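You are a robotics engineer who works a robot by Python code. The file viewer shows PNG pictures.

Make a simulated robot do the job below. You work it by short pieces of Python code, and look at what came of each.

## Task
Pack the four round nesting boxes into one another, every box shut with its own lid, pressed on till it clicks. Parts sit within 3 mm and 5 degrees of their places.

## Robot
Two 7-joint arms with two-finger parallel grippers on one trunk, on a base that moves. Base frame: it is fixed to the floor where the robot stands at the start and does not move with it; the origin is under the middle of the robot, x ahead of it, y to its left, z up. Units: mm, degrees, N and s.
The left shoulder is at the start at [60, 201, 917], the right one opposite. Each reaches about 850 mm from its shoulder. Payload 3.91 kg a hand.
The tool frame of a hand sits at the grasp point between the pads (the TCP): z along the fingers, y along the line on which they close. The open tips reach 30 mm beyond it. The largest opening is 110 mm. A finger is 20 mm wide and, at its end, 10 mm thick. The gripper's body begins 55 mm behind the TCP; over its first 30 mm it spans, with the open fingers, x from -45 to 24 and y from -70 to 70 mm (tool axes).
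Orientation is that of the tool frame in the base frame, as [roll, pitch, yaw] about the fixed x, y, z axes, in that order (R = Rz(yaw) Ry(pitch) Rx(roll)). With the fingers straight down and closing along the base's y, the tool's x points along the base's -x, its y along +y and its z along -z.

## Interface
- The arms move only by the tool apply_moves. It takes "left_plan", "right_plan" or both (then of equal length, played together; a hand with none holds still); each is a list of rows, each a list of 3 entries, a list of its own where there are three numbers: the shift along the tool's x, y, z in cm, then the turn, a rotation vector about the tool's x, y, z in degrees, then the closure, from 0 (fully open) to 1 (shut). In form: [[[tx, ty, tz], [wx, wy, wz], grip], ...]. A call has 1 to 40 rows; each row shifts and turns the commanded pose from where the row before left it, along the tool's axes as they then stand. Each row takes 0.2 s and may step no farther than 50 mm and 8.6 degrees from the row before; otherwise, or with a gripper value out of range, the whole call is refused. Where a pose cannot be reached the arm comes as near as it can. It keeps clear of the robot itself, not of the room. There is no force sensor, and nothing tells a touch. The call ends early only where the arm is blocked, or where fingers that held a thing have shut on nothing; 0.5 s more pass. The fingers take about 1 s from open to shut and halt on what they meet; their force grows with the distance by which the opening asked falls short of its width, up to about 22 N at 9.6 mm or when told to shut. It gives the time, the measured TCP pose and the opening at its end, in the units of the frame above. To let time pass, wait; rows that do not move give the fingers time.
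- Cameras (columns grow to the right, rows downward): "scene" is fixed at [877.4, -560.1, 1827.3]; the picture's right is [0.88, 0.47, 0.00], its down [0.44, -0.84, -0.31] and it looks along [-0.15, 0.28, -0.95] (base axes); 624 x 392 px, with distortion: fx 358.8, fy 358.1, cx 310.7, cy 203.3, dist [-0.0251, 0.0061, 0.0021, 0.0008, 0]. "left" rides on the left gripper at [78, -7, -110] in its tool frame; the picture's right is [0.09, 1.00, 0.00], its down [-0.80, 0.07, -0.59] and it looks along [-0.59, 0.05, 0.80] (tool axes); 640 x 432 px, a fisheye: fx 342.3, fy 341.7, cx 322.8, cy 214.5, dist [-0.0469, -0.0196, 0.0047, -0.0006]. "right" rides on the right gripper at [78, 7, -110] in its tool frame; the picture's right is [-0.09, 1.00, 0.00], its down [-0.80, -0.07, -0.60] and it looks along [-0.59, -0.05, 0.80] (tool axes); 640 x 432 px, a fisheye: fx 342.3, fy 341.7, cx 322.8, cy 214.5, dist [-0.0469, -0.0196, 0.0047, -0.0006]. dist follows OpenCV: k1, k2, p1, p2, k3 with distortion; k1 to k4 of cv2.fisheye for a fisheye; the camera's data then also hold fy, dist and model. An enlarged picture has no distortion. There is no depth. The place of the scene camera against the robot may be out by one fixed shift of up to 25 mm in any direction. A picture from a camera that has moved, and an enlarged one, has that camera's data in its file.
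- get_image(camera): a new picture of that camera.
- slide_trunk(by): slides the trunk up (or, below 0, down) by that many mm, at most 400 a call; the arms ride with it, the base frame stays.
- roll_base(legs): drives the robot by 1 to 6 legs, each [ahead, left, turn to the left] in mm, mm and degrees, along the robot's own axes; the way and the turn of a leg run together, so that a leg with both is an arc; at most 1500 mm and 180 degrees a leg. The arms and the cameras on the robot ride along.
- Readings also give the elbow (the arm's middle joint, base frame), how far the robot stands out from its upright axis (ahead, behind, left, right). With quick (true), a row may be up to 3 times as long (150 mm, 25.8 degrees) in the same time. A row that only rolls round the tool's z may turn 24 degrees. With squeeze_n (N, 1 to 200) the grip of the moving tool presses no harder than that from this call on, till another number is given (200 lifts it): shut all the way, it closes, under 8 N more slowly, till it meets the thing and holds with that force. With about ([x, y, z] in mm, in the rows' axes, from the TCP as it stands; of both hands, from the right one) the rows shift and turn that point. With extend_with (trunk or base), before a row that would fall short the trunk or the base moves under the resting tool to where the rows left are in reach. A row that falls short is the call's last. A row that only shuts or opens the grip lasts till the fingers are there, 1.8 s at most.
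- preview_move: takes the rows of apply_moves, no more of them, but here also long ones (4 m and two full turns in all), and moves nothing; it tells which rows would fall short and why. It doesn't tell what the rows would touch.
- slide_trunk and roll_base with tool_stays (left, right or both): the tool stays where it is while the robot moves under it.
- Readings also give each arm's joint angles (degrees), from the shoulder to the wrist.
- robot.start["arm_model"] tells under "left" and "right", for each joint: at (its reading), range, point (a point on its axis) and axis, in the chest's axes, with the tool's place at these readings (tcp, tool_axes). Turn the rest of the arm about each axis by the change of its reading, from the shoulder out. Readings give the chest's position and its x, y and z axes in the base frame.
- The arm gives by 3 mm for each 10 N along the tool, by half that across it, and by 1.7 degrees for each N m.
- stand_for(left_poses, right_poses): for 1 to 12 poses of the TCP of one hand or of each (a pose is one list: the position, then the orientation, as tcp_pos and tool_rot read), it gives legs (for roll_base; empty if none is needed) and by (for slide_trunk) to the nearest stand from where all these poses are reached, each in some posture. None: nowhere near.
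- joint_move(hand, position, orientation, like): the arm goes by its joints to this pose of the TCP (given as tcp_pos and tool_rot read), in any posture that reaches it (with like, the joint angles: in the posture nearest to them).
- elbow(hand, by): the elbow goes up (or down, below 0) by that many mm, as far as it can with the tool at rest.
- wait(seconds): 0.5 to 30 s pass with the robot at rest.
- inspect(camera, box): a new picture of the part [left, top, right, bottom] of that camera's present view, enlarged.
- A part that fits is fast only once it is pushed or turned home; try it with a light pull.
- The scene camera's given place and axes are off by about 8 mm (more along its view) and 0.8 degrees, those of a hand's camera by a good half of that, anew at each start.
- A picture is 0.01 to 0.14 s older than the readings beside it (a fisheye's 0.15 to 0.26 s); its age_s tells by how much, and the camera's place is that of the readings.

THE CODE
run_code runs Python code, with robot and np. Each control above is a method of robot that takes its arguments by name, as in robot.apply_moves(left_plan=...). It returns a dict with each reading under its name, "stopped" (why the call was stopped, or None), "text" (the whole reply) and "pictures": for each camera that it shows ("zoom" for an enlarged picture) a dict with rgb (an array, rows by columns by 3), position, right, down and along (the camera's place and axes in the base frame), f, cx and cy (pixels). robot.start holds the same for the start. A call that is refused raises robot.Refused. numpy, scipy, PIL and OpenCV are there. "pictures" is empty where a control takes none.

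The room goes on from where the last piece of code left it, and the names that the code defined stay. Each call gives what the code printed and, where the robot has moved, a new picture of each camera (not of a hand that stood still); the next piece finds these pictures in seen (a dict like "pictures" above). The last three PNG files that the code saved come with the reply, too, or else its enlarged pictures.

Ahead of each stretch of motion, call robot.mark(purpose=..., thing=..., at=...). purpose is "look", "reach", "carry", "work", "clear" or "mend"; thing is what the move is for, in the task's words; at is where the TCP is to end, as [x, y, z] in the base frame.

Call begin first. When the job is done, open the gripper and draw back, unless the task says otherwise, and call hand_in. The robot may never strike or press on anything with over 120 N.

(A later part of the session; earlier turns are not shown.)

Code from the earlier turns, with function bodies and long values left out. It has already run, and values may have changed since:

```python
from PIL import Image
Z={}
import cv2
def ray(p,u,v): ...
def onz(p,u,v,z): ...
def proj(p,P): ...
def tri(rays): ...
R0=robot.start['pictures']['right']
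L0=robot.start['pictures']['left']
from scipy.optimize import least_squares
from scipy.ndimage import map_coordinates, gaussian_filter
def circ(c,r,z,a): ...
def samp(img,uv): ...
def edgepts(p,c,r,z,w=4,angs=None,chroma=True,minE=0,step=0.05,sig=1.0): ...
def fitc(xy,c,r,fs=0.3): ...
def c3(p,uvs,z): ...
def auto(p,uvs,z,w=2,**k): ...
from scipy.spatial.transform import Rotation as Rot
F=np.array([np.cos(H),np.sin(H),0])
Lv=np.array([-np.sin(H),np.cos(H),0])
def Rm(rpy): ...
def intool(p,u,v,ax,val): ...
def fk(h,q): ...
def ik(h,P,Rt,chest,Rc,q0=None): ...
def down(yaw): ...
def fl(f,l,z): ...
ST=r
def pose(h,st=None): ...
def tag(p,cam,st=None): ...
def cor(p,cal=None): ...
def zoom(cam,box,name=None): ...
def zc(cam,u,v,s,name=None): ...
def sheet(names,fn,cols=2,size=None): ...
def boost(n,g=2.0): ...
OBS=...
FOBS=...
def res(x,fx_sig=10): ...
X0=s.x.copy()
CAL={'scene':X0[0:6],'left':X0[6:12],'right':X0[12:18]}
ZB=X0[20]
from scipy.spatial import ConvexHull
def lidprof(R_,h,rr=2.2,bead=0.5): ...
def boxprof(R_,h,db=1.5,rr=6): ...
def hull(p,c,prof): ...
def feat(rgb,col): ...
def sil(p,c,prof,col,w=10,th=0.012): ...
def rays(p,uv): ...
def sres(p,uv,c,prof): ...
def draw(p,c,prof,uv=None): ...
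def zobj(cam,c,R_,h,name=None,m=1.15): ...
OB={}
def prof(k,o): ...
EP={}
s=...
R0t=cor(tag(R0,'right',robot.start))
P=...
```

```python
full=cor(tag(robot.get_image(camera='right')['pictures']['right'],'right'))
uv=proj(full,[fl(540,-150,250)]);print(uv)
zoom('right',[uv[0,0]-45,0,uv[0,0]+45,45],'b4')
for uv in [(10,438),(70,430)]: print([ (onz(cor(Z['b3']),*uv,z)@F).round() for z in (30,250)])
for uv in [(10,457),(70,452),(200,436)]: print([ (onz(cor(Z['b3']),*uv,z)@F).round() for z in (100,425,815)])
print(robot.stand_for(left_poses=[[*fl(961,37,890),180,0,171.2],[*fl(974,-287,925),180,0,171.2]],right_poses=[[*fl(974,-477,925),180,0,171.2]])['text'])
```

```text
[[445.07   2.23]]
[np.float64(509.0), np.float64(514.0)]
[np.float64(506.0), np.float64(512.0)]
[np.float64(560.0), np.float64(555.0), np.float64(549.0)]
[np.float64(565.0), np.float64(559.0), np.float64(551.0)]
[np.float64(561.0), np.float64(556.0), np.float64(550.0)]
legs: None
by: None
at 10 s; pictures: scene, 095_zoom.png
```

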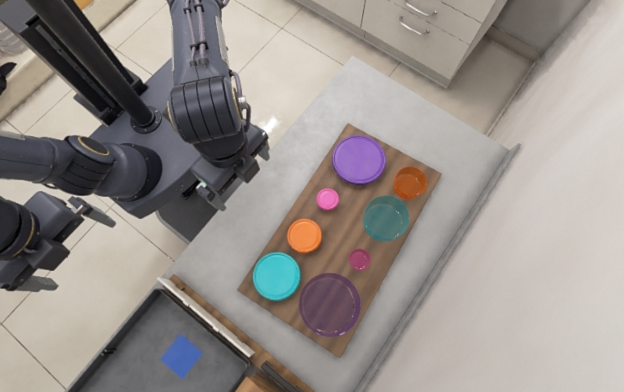

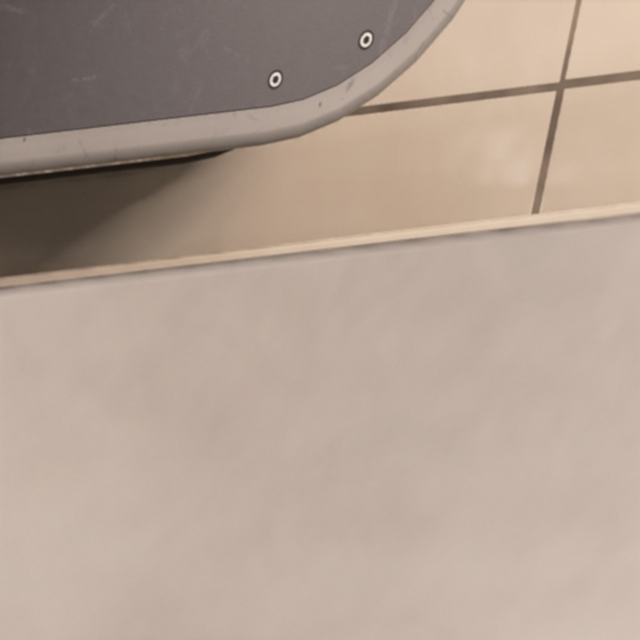

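```python
from scipy.spatial.transform import Slerp
CMD={h:list(pose(h)) for h in('left','right')};GR={'left':0.0,'right':0.0}
def ori(yaw,tilt=0,lean=0):
    # yaw: heading of the hand's front in the base frame; tilt: fingertips lean away from the robot; lean: tips toward the left
    return Rm([0,0,yaw])@Rm([0,-tilt,0])@Rm([lean,0,0])@np.diag([-1.,1,-1])
def tcp_of(tip,R): return np.array(tip,float)-R[:,2]*30
def gw(w): return float(np.clip(1-w/110,0,1))
def rows_from(h,poses,grips):
    P,R=CMD[h];out=[]
    for (p,r_),g in zip(poses,grips):
        out.append([list(map(float,R.T@(p-P)/10)),list(map(float,np.degrees(Rot.from_matrix(R.T@r_).as_rotvec()))),float(g)]);P,R=p,r_
    return out
def ease(n):
    t=np.arange(1,n+1)/n;return 0.75*(0.5-0.5*np.cos(np.pi*t))+0.25*t
def curve(pts,rad):
    pts=[np.array(p,float) for p in pts];out=[pts[0]]
    for a,b,c in zip(pts,pts[1:],pts[2:]):
        la,lc=np.linalg.norm(a-b),np.linalg.norm(c-b);p0=b+(a-b)*min(rad/la,.5);p1=b+(c-b)*min(rad/lc,.5)
        out+=[(1-t)**2*p0+2*t*(1-t)*b+t*t*p1 for t in np.linspace(0,1,12)]
    out=np.array(out+[pts[-1]]);return out,np.r_[0,np.cumsum(np.linalg.norm(np.diff(out,axis=0),axis=1)+1e-9)]
def traj(h,pts,R=None,w=None,step=30,n=None,rad=40):
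    P0,R0_=CMD[h];R=R0_ if R is None else R
    c,sl=curve([P0]+list(pts),rad);ang=np.degrees(Rot.from_matrix(R0_.T@R).magnitude())
    n=n or int(max(2,np.ceil(sl[-1]/step),np.ceil(ang/5)));e=ease(n)
    sp=Slerp([0,1],Rot.from_matrix([R0_,R]))
    poses=[(np.array([np.interp(t*sl[-1],sl,c[:,k]) for k in range(3)]),sp(min(t,1)).as_matrix()) for t in e]
    return poses,[GR[h] if w is None else gw(w)]*n
def report(r):
    for h in('left','right'):
        P,R=pose(h,r);print(h,'tip',(P+R[:,2]*30).round(1),'meas-cmd',(P-CMD[h][0]).round(1),np.degrees(Rot.from_matrix(R@CMD[h][1].T).as_rotvec()).round(1),'w',r[h+'_grip_width'],'q',r[h+'_joint angles'])
    print('t',r['t'],'chest',r['chest position'],'stopped:',r['stopped'])
def run(left=None,right=None,preview=False,quiet=False,**kw):
    global ST
    a={h+'_plan':rows_from(h,*t) for h,t in(('left',left),('right',right)) if t}
    if preview: print(robot.preview_move(**a)['text']);return
    r=robot.apply_moves(**a,**kw);ST=r
    for h,t in(('left',left),('right',right)):
        if t: CMD[h]=list(t[0][-1]);GR[h]=t[1][-1]
    if not quiet: report(r)
    if r['stopped']:
        print(r['text'][-400:])
        for h in CMD: CMD[h]=list(pose(h))
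    return r
RK=ori(-15,5.5)
for tip,R_ in [([765.7,-264.8,842],RK),([924.3,-379.6,845],RK),([924.3,-379.6,920],RK),([955.3,-110.9,925],ori(-5,5.5)),([955.3,-110.9,850],ori(-5,5.5))]:
    run(left=([(tcp_of(tip,R_),R_)],[0]),preview=True)
```

```text
every row is in reach
every row is in reach
every row is in reach
every row is in reach
every row is in reach
at 10 s; pictures: scene
```

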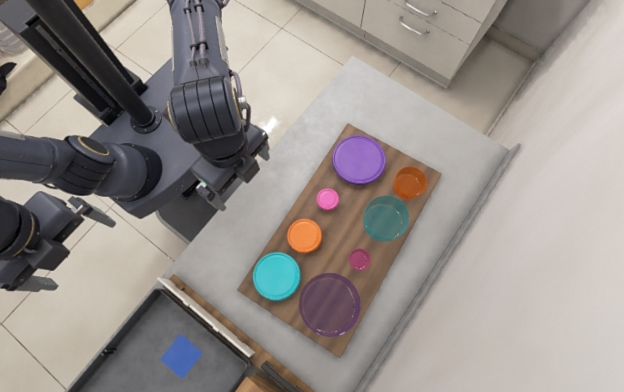

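```python
g=tcp_of([765.7,-264.8,842],RK)
robot.mark(purpose='reach',thing='lid of the smallest (pink) box',at=g.round().tolist())
r=run(left=traj('left',[g+[0,0,130],g+[0,0,45]],RK,w=84,step=32,rad=80))
```

```text
left tip [ 766.9 -264.2  887.6] meas-cmd [1.1 0.6 0.6] [ 0.2 -0.1 -0.3] w 84.0 q [-14.5, 44.5, -9.4, 94.0, -21.2, 40.7, 16.6]
right tip [ 524.5 -658.3 1295.1] meas-cmd [0.1 0.5 0.1] [0. 0. 0.] w 109.9 q [5.0, -0.2, 19.8, 71.1, -20.9, 113.0, 7.3]
t 13.7 chest [226.7, -327.9, 1091.1] stopped: None
at 14 s; pictures: scene, left
```

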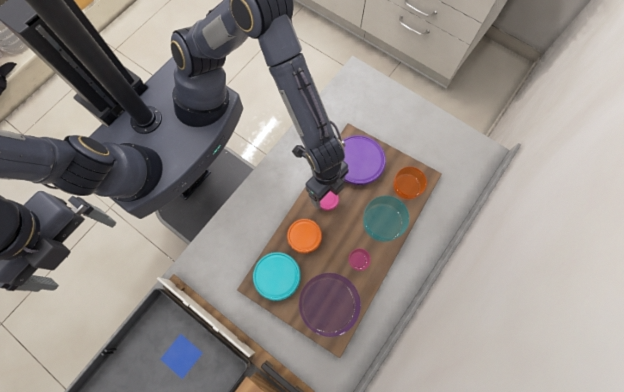

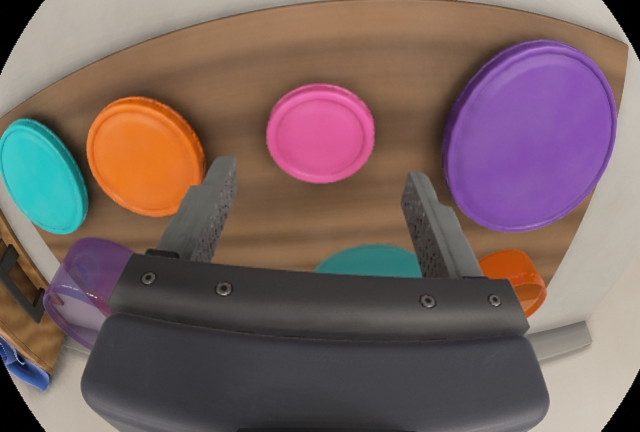

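```python
for k in('kl','ol','cl','pl'):
    o=OB[k];n=k+'_2l';zobj('left',o[:3],o[3],o[4],n);EP[n]=sil(cor(Z[n]),o[:3],prof(k,o),k[0],20)
zc('left',620,45,19,'C_b');zc('left',228,172,30,'FL3');zc('left',412,188,30,'FL4');zc('scene',322,187,24,'SF')
sheet([draw(cor(Z[k+'_2l']),OB[k][:3],prof(k,OB[k])) for k in('kl','ol','cl','pl')],'a.png')
sheet(['C_b','SF',boost('FL3',1.5),boost('FL4',1.5)],'b.png')
```

```text
at 14 s; pictures: a.png, b.png
```

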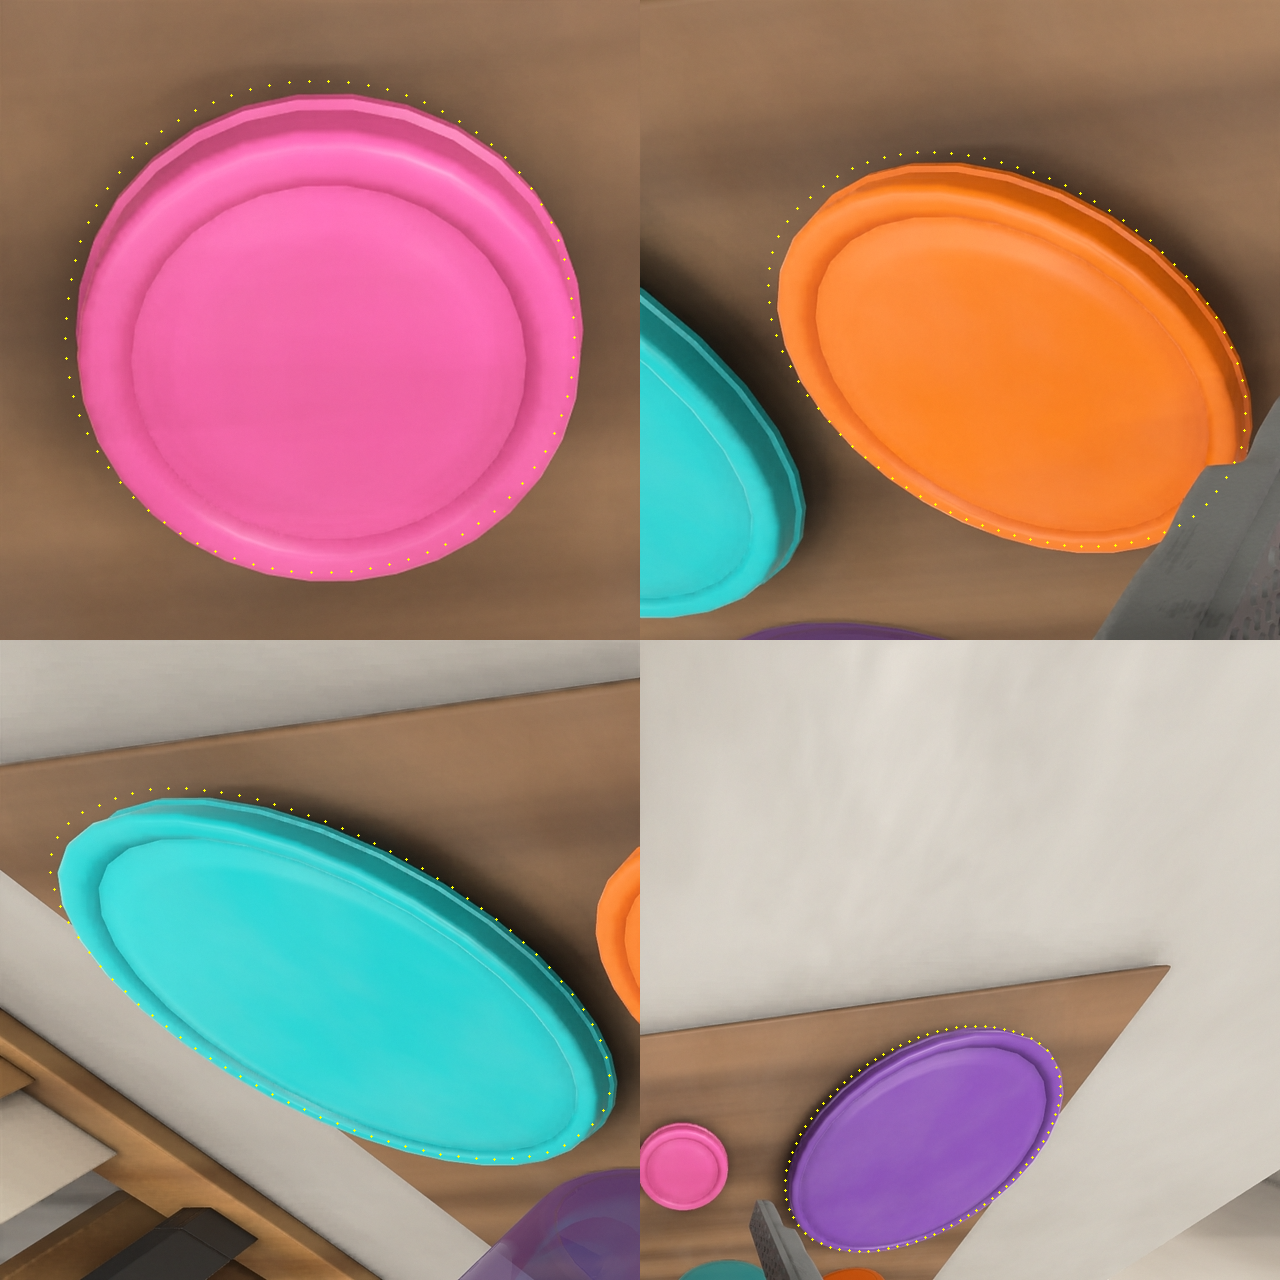

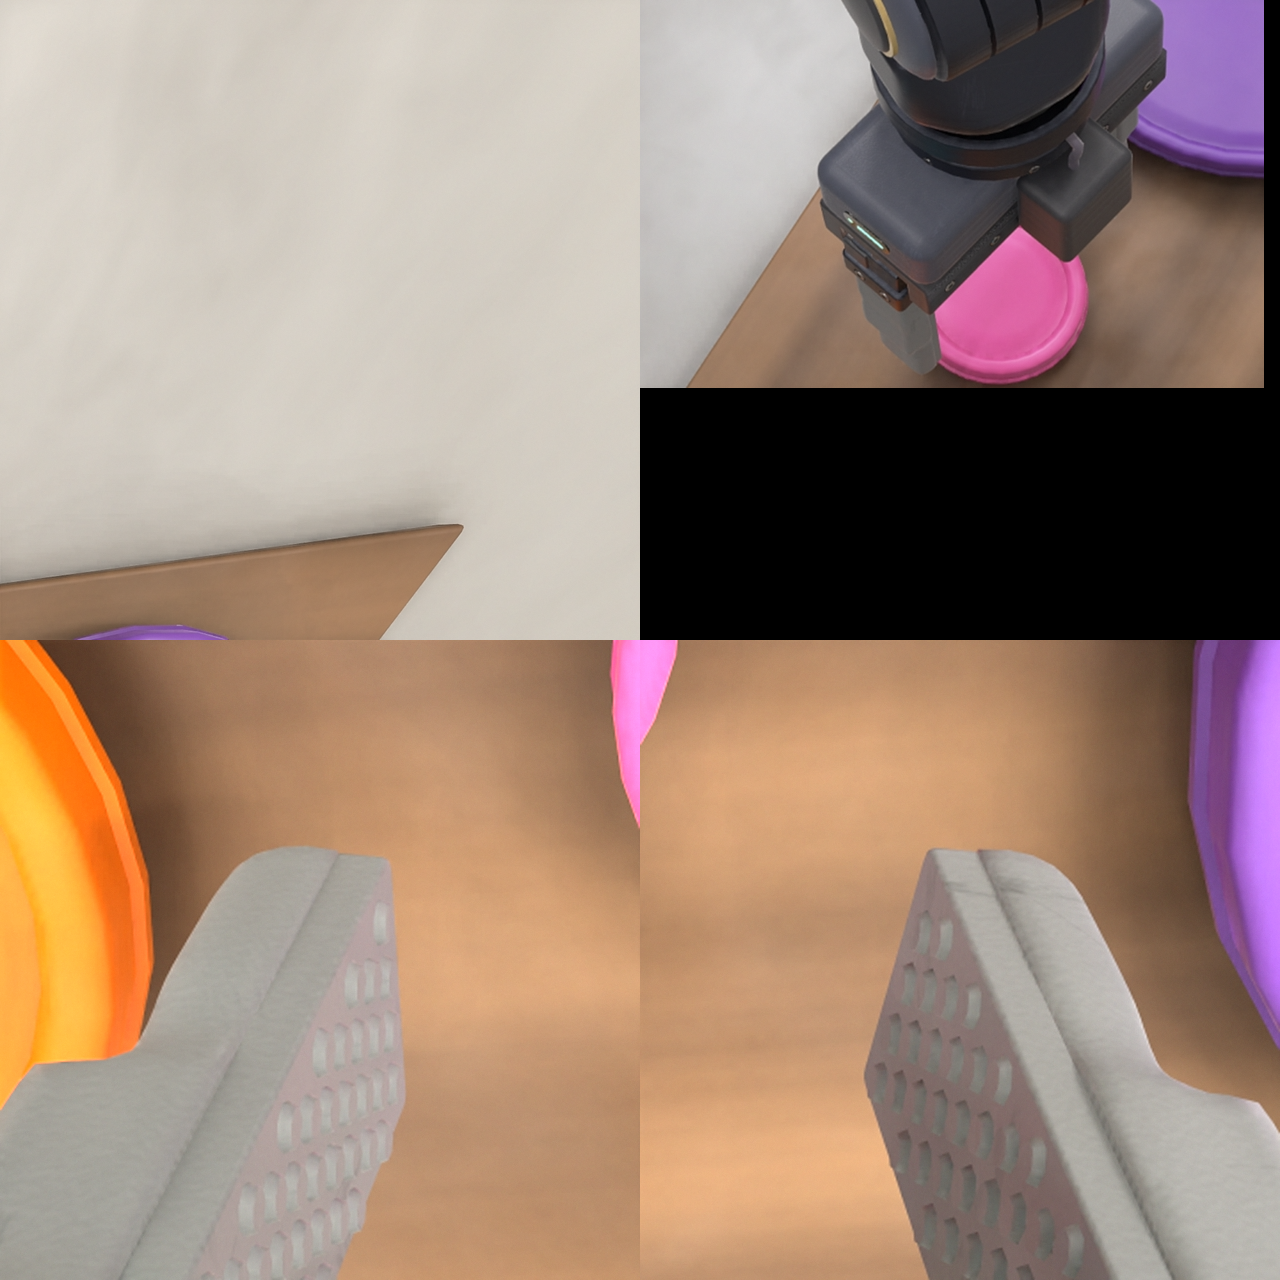

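```python
FOBS=[f+(110,) for f in FOBS]+[('FL3',391,218,1,-1,84),('FL3',406,466,-1,-1,84),('FL4',289,209,1,1,84),('FL4',223,439,-1,1,84)]
OBS.append(('C_b',465,526,'b'))
SH={'bead':0.7,'rr':2.5,'db':1.5,'br':6.0,'lh':9.5}
def prof(k,o,sh=None):
    sh=sh or SH
    return lidprof(o[3],sh['lh'],sh['rr'],sh['bead']) if k[1]=='l' else boxprof(o[3],o[4],sh['db'],sh['br'])
VIEWS={k:[k+'_1'+c for c in 'slr']+([k+'_2l'] if k[1]=='l' else []) for k in OB}
PN={}
def vkey(p): return (p['cam'],)+tuple(np.round(p['T'],1))
def cor(p,cal=None,pn=None):
    c=(cal or CAL)[p['cam']];q=dict(p);e=(PN if pn is None else pn).get(vkey(p),np.zeros(6))
    Re=Rot.from_rotvec(np.radians(e[3:])).as_matrix()
    Rw=Re@Rot.from_rotvec(p['R']@np.radians(c[3:])).as_matrix()
    q['position']=p['T']+Re@(np.array(p['position'])+p['R']@c[:3]-p['T'])+e[:3]
    for k in('right','down','along'): q[k]=Rw@np.array(p[k])
    return q
BO=X0[18:24].copy();FG=X0[24:28].copy();OB0={k:v.copy() for k,v in OB.items()}
def BA(verbose=True):
    global BO,FG,ZB
    keys=sorted({vkey(Z[n]) for n in [o[0] for o in OBS]+sum(VIEWS.values(),[]) if Z[n]['cam']!='scene'})
    blocks=[('cal',k,CAL[k]) for k in CAL]+[('bo',0,BO),('fg',0,FG),('sh',0,np.array(list(SH.values())))]+[('ob',k,OB0[k]) for k in VIEWS]+[('pn',k,PN.get(k,np.zeros(6))) for k in keys]
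    def un(x):
        d={};i=0
        for a,k,v in blocks: d.setdefault(a,{})[k]=x[i:i+len(v)];i+=len(v)
        return d
    k0=vkey(Z['L1']);cache={}
    def f(x):
        d=un(x);cal,pn=d['cal'],d['pn'];sh=dict(zip(SH,d['sh'][0]));out=[]
        def C(n):
            key=(n,cal[Z[n]['cam']].tobytes(),pn.get(vkey(Z[n]),np.zeros(1)).tobytes())
            if key not in cache: cache[key]=cor(Z[n],cal,pn)
            return cache[key]
        bx,by,bz,ba,bw,bl=d['bo'][0];x0,hw,fy,fz=d['fg'][0]
        u=np.array([np.cos(np.radians(ba)),np.sin(np.radians(ba)),0]);v=np.array([-u[1],u[0],0]);a=np.array([bx,by,bz]);P=dict(a=a,b=a+v*bl,c=a+v*bl+u*bw,d=a+u*bw)
        for n,uu,vv,k in OBS:
            o,dd=ray(C(n),uu,vv);e=P[k]-o;out.append((e-dd*(e@dd))/0.6)
        for n,uu,vv,sx,sy,w in FOBS:
            z=Z[n];o,dd=ray(cor(z,cal,{}),uu,vv);e=z['T']+z['R']@np.array([x0+sx*hw,sy*(fy-55+w/2),fz])-o;out.append((e-dd*(e@dd))/0.2)
        for k,ns in VIEWS.items():
            o=d['ob'][k];pr=prof(k,o,sh)
            for n in ns:
                if len(EP[n])<10: continue
                e=sres(C(n),EP[n],o[:3],pr)/0.3;out.append(np.sign(e)*np.sqrt(np.log1p(e*e))*(0.4 if k[1]=='l' else 0.25))
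            out.append([(o[2]-bz)/0.1] if k[1]=='b' else [(o[4]-sh['lh'])/0.1,(o[2]-d['ob']['kl'][2])/0.2])
        out+=[cal['scene']/[20,20,20,.7,.7,.7],cal['left']/[3,3,3,.35,.35,.35],cal['right']/[3,3,3,.35,.35,.35],[x0/0.5,(hw-10)/1,(fy-55)/0.4,(fz-30)/0.5],(d['sh'][0]-[0.7,2.5,1.5,6,9.5])/[.5,.5,1,3,2]]
        for k in keys: out.append(pn[k]/([2,2,1,.1,.1,.2] if k==k0 else [.35,.35,.35,.1,.1,.1]))
        return np.concatenate(out)
    s=least_squares(f,np.concatenate([b[2] for b in blocks]),max_nfev=25,x_scale='jac');d=un(s.x);sd=un(np.sqrt(np.diag(np.linalg.inv(s.jac.T@s.jac))))
    CAL.update(d['cal']);PN.update(d['pn']);OB0.update(d['ob']);SH.update(zip(SH,d['sh'][0]));BO=d['bo'][0];FG=d['fg'][0];ZB=BO[2]
    if verbose:
        print('cost',s.cost)
        for a,k,v in blocks: print(a,k if a!='pn' else k[0],d[a][k],'+-',sd[a][k])
def reedge(w=6):
    for k,ns in VIEWS.items():
        for n in ns: EP[n]=sil(cor(Z[n]),OB0[k][:3],prof(k,OB0[k]),k[0],w)
import time;t0=time.time();BA(False);reedge();BA();print(time.time()-t0)
```

```text
cost 142.52395906855355
cal scene [ 2.34 -9.97  9.36 -0.92 -0.21  0.41] +- [2.13 1.32 1.19 0.08 0.11 0.07]
cal left [ 6.26  0.23 -4.38  0.11  0.23 -0.44] +- [0.69 0.25 0.94 0.06 0.08 0.07]
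cal right [ 2.   -0.1   3.87  0.51 -0.13  0.14] +- [0.69 0.34 0.87 0.1  0.11 0.09]
bo 0 [ 665.47 -611.36  825.38   -3.54  329.52  610.19] +- [0.86 0.46 1.14 0.07 0.51 0.78]
fg 0 [-0.24  9.64 55.34 29.97] +- [0.49 0.08 0.28 0.49]
sh 0 [ 1.13  2.31  3.15  7.66 10.34] +- [0.09 0.42 0.19 0.91 0.23]
ob pl [ 790.96 -108.29  838.36   79.83   10.34] +- [0.85 0.45 1.03 0.12 0.25]
ob cl [ 745.23 -526.48  838.41   63.79   10.34] +- [0.79 0.33 1.02 0.11 0.25]
ob ol [ 758.59 -391.97  838.34   47.94   10.34] +- [0.77 0.31 1.02 0.1  0.25]
ob kl [ 766.45 -265.04  838.36   31.93   10.34] +- [0.79 0.35 1.02 0.09 0.25]
ob pb [ 905.23 -526.39  825.38   77.03   80.12] +- [0.84 0.42 1.14 0.14 0.62]
ob cb [ 937.65 -247.63  825.37   61.12   64.26] +- [0.86 0.47 1.14 0.16 0.59]
ob ob [ 955.25 -112.67  825.37   45.11   48.  ] +- [0.91 0.55 1.14 0.15 0.55]
ob kb [ 924.68 -380.58  825.39   29.71   31.08] +- [0.84 0.44 1.14 0.11 0.73]
pn left [-1.14 -0.58 -0.54  0.02  0.04 -0.02] +- [1.13 1.11 0.8  0.08 0.09 0.11]
pn left [ 0.14  0.19  0.41  0.06 -0.01  0.07] +- [0.29 0.27 0.28 0.06 0.08 0.06]
pn left [-0.29 -0.24 -0.25 -0.12  0.   -0.14] +- [0.31 0.31 0.31 0.06 0.08 0.06]
pn right [ 0.19  0.08 -0.1  -0.03 -0.01 -0.04] +- [0.32 0.31 0.32 0.09 0.1  0.08]
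6.776675462722778
at 14 s; pictures: none, as the robot has not moved
```

```python
OB={k:v.copy() for k,v in OB0.items()}
def err(h): return pose(h)[0]-CMD[h][0]
g=tcp_of([766.5,-265.0,842.5],RK)-0.7*err('left')
r=run(left=traj('left',[g],n=5))
```

```text
left tip [ 767.3 -265.6  843.6] meas-cmd [ 1.4 -0.3  1.6] [ 0.2 -0.1 -0.2] w 84.0 q [-13.3, 50.0, -10.3, 94.1, -21.8, 34.8, 17.3]
right tip [ 524.5 -658.3 1295.1] meas-cmd [0.1 0.5 0.1] [0. 0. 0.] w 109.9 q [5.0, -0.2, 19.8, 71.1, -20.9, 113.0, 7.3]
t 15.1 chest [226.8, -327.9, 1091.1] stopped: None
at 15 s; pictures: scene, left
```

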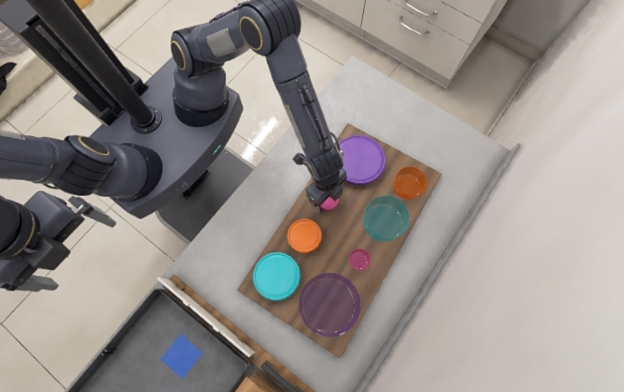

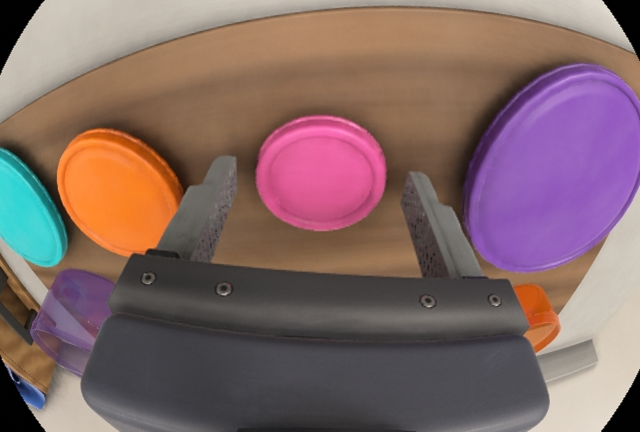

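```python
def fit1(k,ps,c0=None,ws=(25,10,5),fixz=None):
    o=OB[k].copy()
    if c0 is not None:o[:3]=c0
    pr=prof(k,o);c=o[:3].copy()
    if fixz is not None:c[2]=fixz
    for w in ws:
        E=[sil(p,c,pr,k[0],w) for p in ps]
        f=lambda q:np.concatenate([sres(p,e,q,pr) for p,e in zip(ps,E) if len(e)]+([np.full(30,(q[2]-fixz)*10)] if fixz is not None else []))
        s=least_squares(f,c,loss='cauchy',f_scale=0.8 if w>15 else 0.25);c=s.x
    return c,round(float(np.median(abs(s.fun))),2),[len(e) for e in E]
def tip(h):
    P,R=pose(h);return P+30*R[:,2]
for k in('kl','ol','cl','pl'):
    o=OB[k];n=k+'_3l';zobj('left',o[:3],o[3],o[4],n);VIEWS[k].append(n);EP[n]=sil(cor(Z[n]),o[:3],prof(k,o),k[0],12)
c,m,nn=fit1('kl',[cor(Z['kl_3l'])]);print(c,m,nn,'rel tip',c-tip('left'))
BA(False);reedge();BA();OB={k:v.copy() for k,v in OB0.items()}
sheet([draw(cor(Z['kl_3l']),OB['kl'][:3],prof('kl',OB['kl']))],'a.png',1)
```

```text
[ 767.85 -265.5   836.83] 0.06 [160] rel tip [ 0.6   0.07 -6.81]
cost 165.77411112952524
cal scene [  3.26 -10.13   9.79  -0.95  -0.19   0.36] +- [2.11 1.31 1.16 0.08 0.11 0.07]
cal left [ 6.17  0.34 -4.34  0.13  0.25 -0.42] +- [0.68 0.22 0.94 0.06 0.07 0.07]
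cal right [ 1.99  0.01  3.89  0.53 -0.13  0.18] +- [0.68 0.34 0.87 0.09 0.11 0.09]
bo 0 [ 665.72 -611.89  824.53   -3.59  329.92  610.83] +- [0.83 0.43 1.08 0.07 0.49 0.72]
fg 0 [-0.23  9.63 55.31 29.95] +- [0.49 0.08 0.28 0.49]
sh 0 [ 1.13  2.12  3.17  7.58 10.18] +- [0.09 0.37 0.19 0.91 0.18]
ob pl [ 791.84 -108.36  837.51   79.92   10.18] +- [0.8  0.37 0.97 0.11 0.2 ]
ob cl [ 745.65 -526.94  837.62   63.87   10.18] +- [0.75 0.29 0.96 0.1  0.2 ]
ob ol [ 759.17 -392.28  837.51   47.99   10.18] +- [0.74 0.27 0.96 0.09 0.2 ]
ob kl [ 767.17 -265.21  837.52   31.96   10.18] +- [0.75 0.28 0.97 0.09 0.2 ]
ob pb [ 905.88 -526.99  824.53   77.12   80.23] +- [0.8  0.37 1.09 0.13 0.62]
ob cb [ 938.58 -247.97  824.52   61.2    64.28] +- [0.8  0.41 1.09 0.15 0.59]
ob ob [ 956.32 -112.89  824.53   45.18   47.96] +- [0.85 0.46 1.09 0.15 0.55]
ob kb [ 925.48 -381.04  824.55   29.74   31.13] +- [0.79 0.39 1.09 0.11 0.73]
pn left [-0.84 -0.42 -0.69  0.04  0.04 -0.03] +- [1.11 1.09 0.79 0.08 0.09 0.1 ]
pn left [ 0.3   0.16  0.29  0.04 -0.04  0.03] +- [0.28 0.27 0.27 0.06 0.07 0.05]
pn left [ 0.24 -0.41 -0.84 -0.11 -0.01 -0.17] +- [0.24 0.23 0.23 0.05 0.07 0.05]
pn left [-0.62  0.32  0.7  -0.01  0.05  0.06] +- [0.24 0.24 0.24 0.05 0.07 0.06]
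pn right [ 0.11 -0.06 -0.07 -0.03 -0.01 -0.06] +- [0.32 0.3  0.32 0.09 0.09 0.08]
at 15 s; pictures: a.png
```

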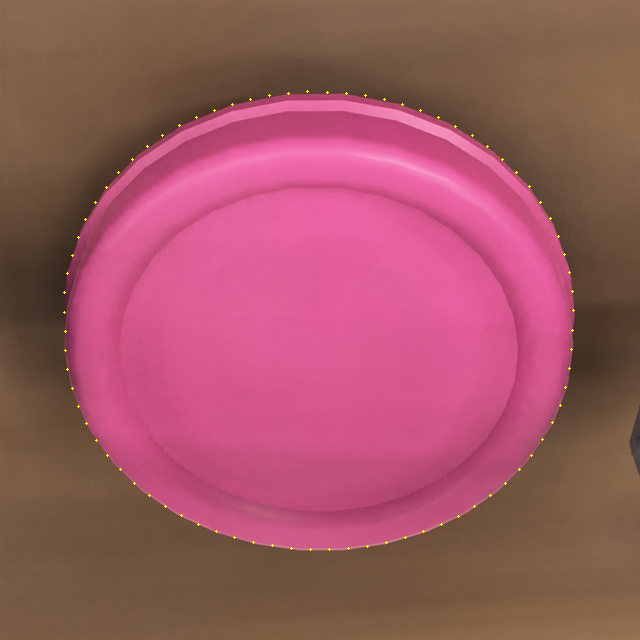

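```python
def rel(h,d,**k): return traj(h,[CMD[h][0]+np.array(d,float)],**k)
def hold(h,w=None,n=1): return ([tuple(CMD[h])]*n,[GR[h] if w is None else gw(w)]*n)
t=rel('left',[0.3,0,-2.5],n=2,w=72)
t=(t[0]+[t[0][-1]],t[1]+[gw(52)])
r=run(left=t)
def look(k,cam,c0,name='tmp',**kw):
    o=OB[k];zobj(cam,c0,o[3],o[4],name);p=cor(Z[name],pn={});c,m,nn=fit1(k,[p],c0,**kw)
    return c,m,nn,draw(p,c,prof(k,o))
c,m,nn,im=look('kl','left',OB['kl'][:3]);print(c,m,nn,c-tip('left'));sheet([im],'a.png',1)
```

```text
left tip [ 766.  -265.9  840.3] meas-cmd [-0.3 -0.4  0.7] [-0.2 -0.4 -0.1] w 63.8 q [-12.9, 50.3, -10.1, 94.2, -21.8, 34.1, 17.1]
right tip [ 524.5 -658.3 1295.1] meas-cmd [0.1 0.5 0.1] [0. 0. 0.] w 109.9 q [5.0, -0.2, 19.8, 71.1, -20.9, 113.0, 7.3]
t 16.2 chest [226.8, -327.9, 1091.1] stopped: None
[ 768.11 -264.22  839.15] 0.07 [159] [ 2.15  1.63 -1.11]
at 16 s; pictures: scene, left, a.png
```

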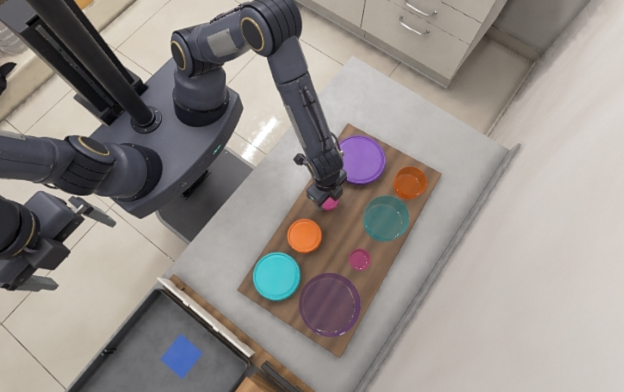

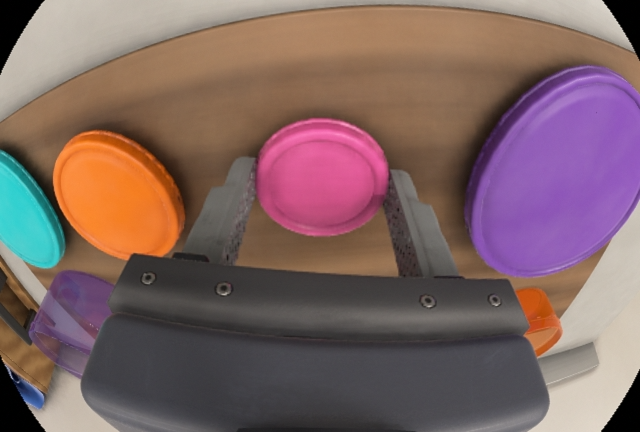

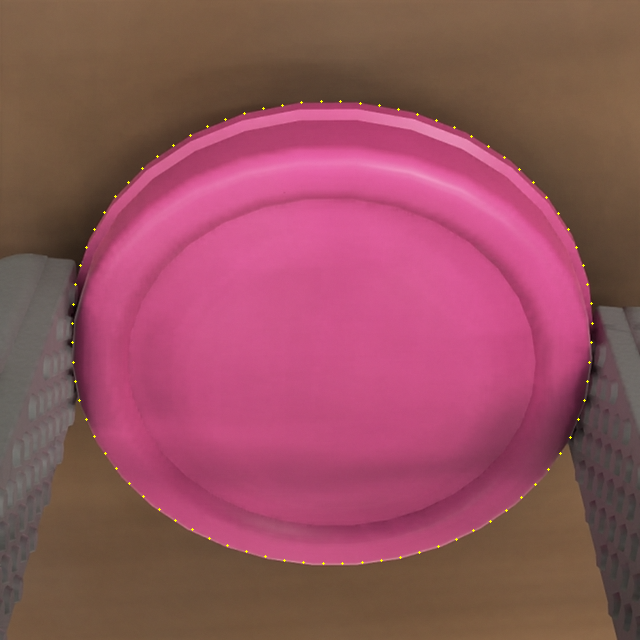

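```python
Z['kl_4l']=Z['tmp']
for k in('ol','pl','cl'):
    c,m,nn,im=look(k,'left',OB[k][:3],k+'_4l');print(k,c-OB[k][:3],m)
ims=[]
for cam in('scene','right'):
    c,m,nn,im=look('kl',cam,OB['kl'][:3],'kl_4'+cam[0],fixz=837.5,ws=(10,5));print(cam,c-OB['kl'][:3],m,nn);ims.append(im)
print(Z['kl_3l']['f'],Z['kl_4l']['f'])
sheet(ims+['kl_3l','kl_4l'],'a.png')
```

```text
ol [0.52 0.04 0.79] 0.13
pl [0.32 0.46 1.64] 0.15
cl [ 0.61 -0.31  0.77] 0.08
scene [ 0.29  0.42 -0.02] 0.02 [56]
right [-1.83  0.84 -0.02] 0.04 [100]
1310.6 1303.5
at 16 s; pictures: a.png
```

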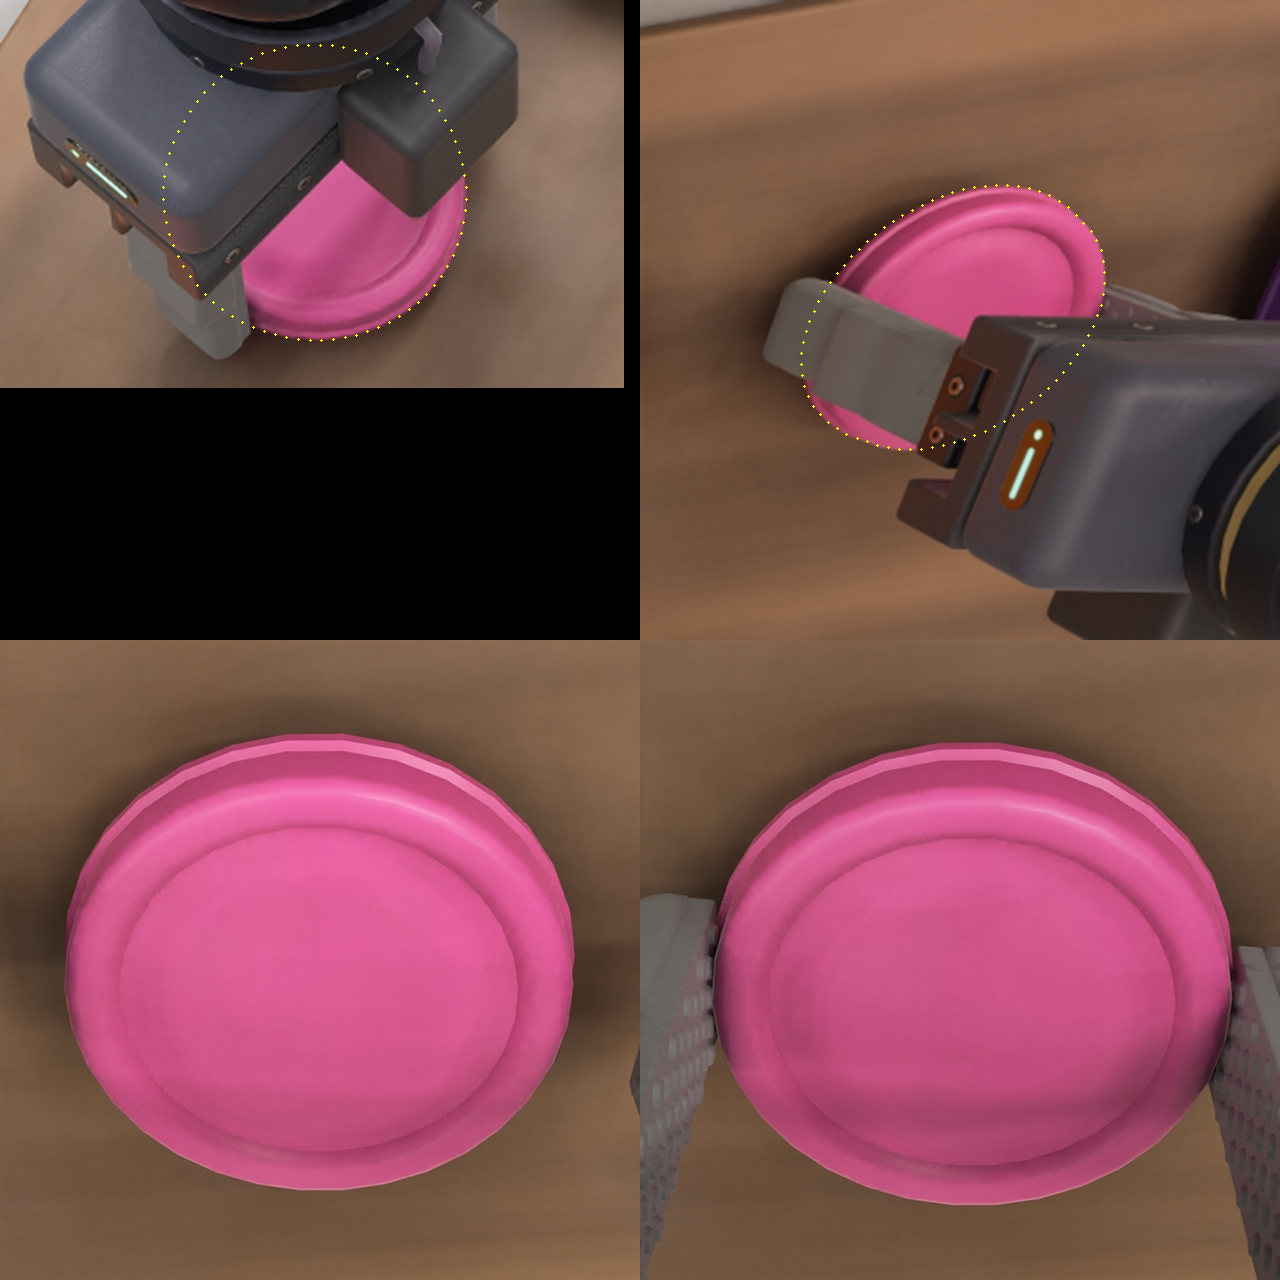

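```python
rr=robot.get_image(camera='left');print(rr['text'],list(rr.keys()));p=rr['pictures']['left']
P,R=pose('left');print(R.T@(p['position']-P),R.T@p['right'],R.T@p['down'],R.T@p['along'])
for n in('L0','A_a','kl_2l','kl_3l','kl_4l','R0','B_a','kl_4r'):
    z=Z[n];print(n,z['R'].T@(z['position']-z['T']))
for h in('left','right'):
    p=robot.start['pictures'][h];P,R=pose(h,robot.start);print((R.T@np.array([p['right'],p['down'],p['along']]).T).T.round(4).tolist())
```

```text
taken ['stopped', 'text', 'taken', 'pictures']
[  76.89   -5.27 -111.18] [0.09 1.   0.  ] [-0.8   0.07 -0.59] [-0.59  0.05  0.8 ]
L0 [  78.32   -7.26 -113.02]
A_a [  78.74   -8.09 -110.24]
kl_2l [  79.14   -7.53 -110.98]
kl_3l [  79.21   -6.97 -110.48]
kl_4l [  76.89   -5.27 -111.18]
R0 [  79.19    5.78 -109.84]
B_a [  77.71    7.84 -109.54]
kl_4r [  78.98    6.84 -109.84]
[[0.0868, 0.9962, -0.0033], [-0.8021, 0.068, -0.5935], [-0.591, 0.0541, 0.8049]]
[[-0.0867, 0.9962, 0.003], [-0.8009, -0.0679, -0.5949], [-0.5925, -0.054, 0.8037]]
at 16 s; pictures: none, as the robot has not moved
```

```python
def mount(h):
    s=1 if h=='left' else -1;a=np.radians(5*s);t=np.radians(36.47)
    rt=np.array([np.sin(a),np.cos(a),0]);al=np.array([-np.sin(t)*np.cos(a),np.sin(t)*np.sin(a),np.cos(t)])
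    return np.array([78.4,-6.9*s,-110.2]),np.stack([rt,np.cross(al,rt),al],1)
for n,z in Z.items():
    if z['cam']!='scene':
        old=vkey(z)
        if 'fixed' not in z: z['T']=z['position']-z['R']@mount(z['cam'])[0];z['fixed']=1
        if old in PN: PN[vkey(z)]=PN[old]
def campose(h):
    p=robot.get_image(camera=h)['pictures'][h];m,M=mount(h)
    R=Rot.from_matrix(np.stack([p['right'],p['down'],p['along']],1)@M.T).as_matrix()
    return p['position']-R@m,R
def tag(p,cam,st=None):
    p=dict(p);p['cam']=cam;p['fixed']=1
    p['T'],p['R']=campose(cam) if cam!='scene' else (np.zeros(3),np.eye(3))
    return p
for k in('ol','cl','pl'): VIEWS[k].append(k+'_4l')
reedge(10);BA();OB={k:v.copy() for k,v in OB0.items()}
def inhand(c,p): return p['R'].T@(c-p['T'])
p=cor(Z['kl_4l'],pn={});c,m,nn=fit1('kl',[p]);HK=inhand(c,p);print('in hand',HK)
```

```text
cost 158.12584604350977
cal scene [  2.59 -10.24   7.35  -0.93  -0.2    0.35] +- [2.11 1.31 1.16 0.08 0.11 0.07]
cal left [ 5.97 -0.44 -3.59  0.15  0.25 -0.41] +- [0.68 0.21 0.93 0.05 0.06 0.07]
cal right [ 0.8   0.79  5.23  0.51 -0.11  0.17] +- [0.68 0.33 0.87 0.09 0.11 0.09]
bo 0 [ 665.88 -611.65  824.74   -3.59  329.07  609.32] +- [0.82 0.42 1.06 0.07 0.48 0.7 ]
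fg 0 [-0.25  9.56 54.95 29.88] +- [0.49 0.08 0.28 0.49]
sh 0 [ 1.14  2.02  3.21  7.61 10.09] +- [0.08 0.34 0.19 0.91 0.16]
ob pl [ 791.68 -109.45  837.79   79.71   10.09] +- [0.78 0.33 0.95 0.11 0.19]
ob cl [ 745.6  -526.93  837.92   63.69   10.09] +- [0.74 0.27 0.94 0.09 0.19]
ob ol [ 759.08 -392.64  837.77   47.86   10.09] +- [0.72 0.25 0.94 0.09 0.19]
ob kl [ 767.06 -265.91  837.81   31.87   10.09] +- [0.73 0.26 0.94 0.08 0.19]
ob pb [ 905.38 -527.    824.74   76.92   80.08] +- [0.78 0.36 1.07 0.13 0.62]
ob cb [ 938.02 -248.71  824.73   61.07   64.11] +- [0.78 0.38 1.07 0.15 0.59]
ob ob [ 955.73 -113.93  824.73   45.11   47.76] +- [0.82 0.43 1.07 0.15 0.55]
ob kb [ 924.94 -381.44  824.75   29.66   31.19] +- [0.77 0.37 1.07 0.11 0.73]
pn left [-0.23 -0.69 -0.71  0.05  0.03 -0.03] +- [1.09 1.08 0.78 0.08 0.09 0.1 ]
pn left [ 0.57  0.53 -0.12  0.08 -0.04  0.04] +- [0.28 0.27 0.27 0.05 0.06 0.05]
pn left [ 0.34 -0.3  -0.36 -0.09 -0.01 -0.17] +- [0.21 0.2  0.19 0.05 0.07 0.05]
pn left [-0.52  0.42  1.31  0.01  0.05  0.06] +- [0.2  0.2  0.2  0.05 0.07 0.05]
pn left [-0.25 -0.23 -0.79 -0.05 -0.01  0.01] +- [0.21 0.21 0.2  0.05 0.07 0.05]
pn right [-0.13 -0.4   0.04 -0.05  0.   -0.07] +- [0.32 0.3  0.32 0.09 0.09 0.08]
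in hand [ 0.01 -0.34 32.59]
at 16 s; pictures: none, as the robot has not moved
```

```python
kb=OB['kb'];top=np.array([kb[0],kb[1],ZB+kb[4]])
g=top-RK@HK
robot.mark(purpose='carry',thing='lid of the smallest (pink) box',at=g.round().tolist())
P0=CMD['left'][0]
r=run(left=traj('left',[[P0[0],P0[1],g[2]+32],g+[0,0,32],g+[0,0,18]],step=20,rad=30))
```

```text
left tip [ 925.1 -381.7  877.7] meas-cmd [ 0.3 -0.7  1.2] [ 0.   0.  -0.1] w 63.8 q [-14.2, 79.5, -4.9, 27.5, -16.0, 72.5, 10.7]
right tip [ 524.2 -658.6 1295.1] meas-cmd [-0.2  0.2  0.1] [0. 0. 0.] w 109.9 q [5.0, -0.3, 19.8, 71.2, -20.9, 113.0, 7.3]
t 19.3 chest [226.7, -328.6, 1091.4] stopped: None
at 19 s; pictures: scene, left
```

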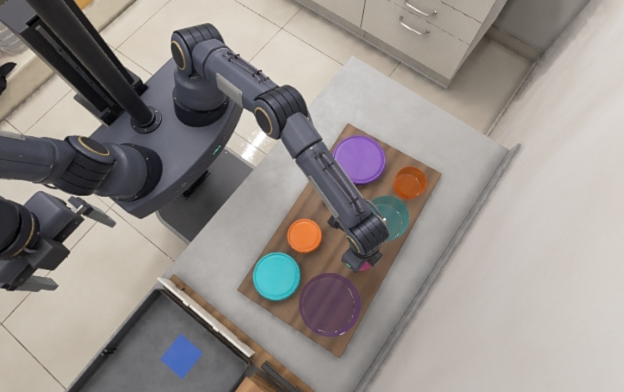

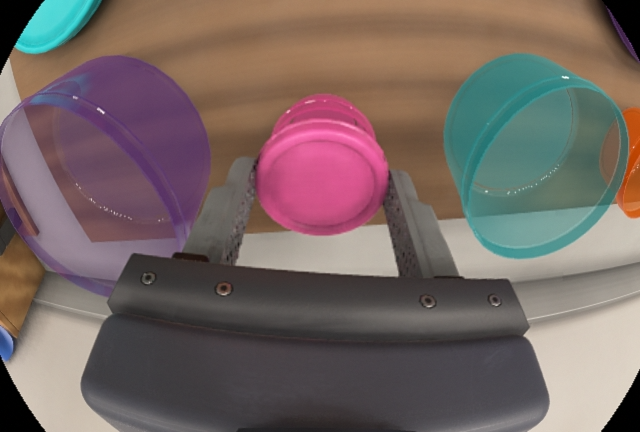

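```python
T,R=campose('left');c0=T+R@HK
c,m,nn,im=look('kl','left',c0,'kl_5l');print('lid',c,m,inhand(c,Z['kl_5l']))
zc('left',322,150,62,'kb_5l')
for k in('pb','cb'):
    o=OB[k];zobj('left',o[:3],o[3],o[4],k+'_5l',m=1.02)
zobj('right',OB['kb'][:3],35,60,'kb_5r');zobj('scene',OB['kl'][:3],35,10,'tmp')
sheet([im,draw(cor(Z['kb_5l']),OB['kb'][:3],prof('kb',OB['kb'])),'kb_5r','tmp'],'a.png')
zc('left',200,170,30,'w1');zc('left',475,190,30,'w2')
sheet([draw(cor(Z[k+'_5l']),OB[k][:3],prof(k,OB[k])) for k in('pb','cb')]+['w1','w2'],'b.png')
```

```text
lid [ 925.21 -381.18  875.  ] 0.06 [-0.31 -0.24 32.98]
at 19 s; pictures: a.png, b.png
```

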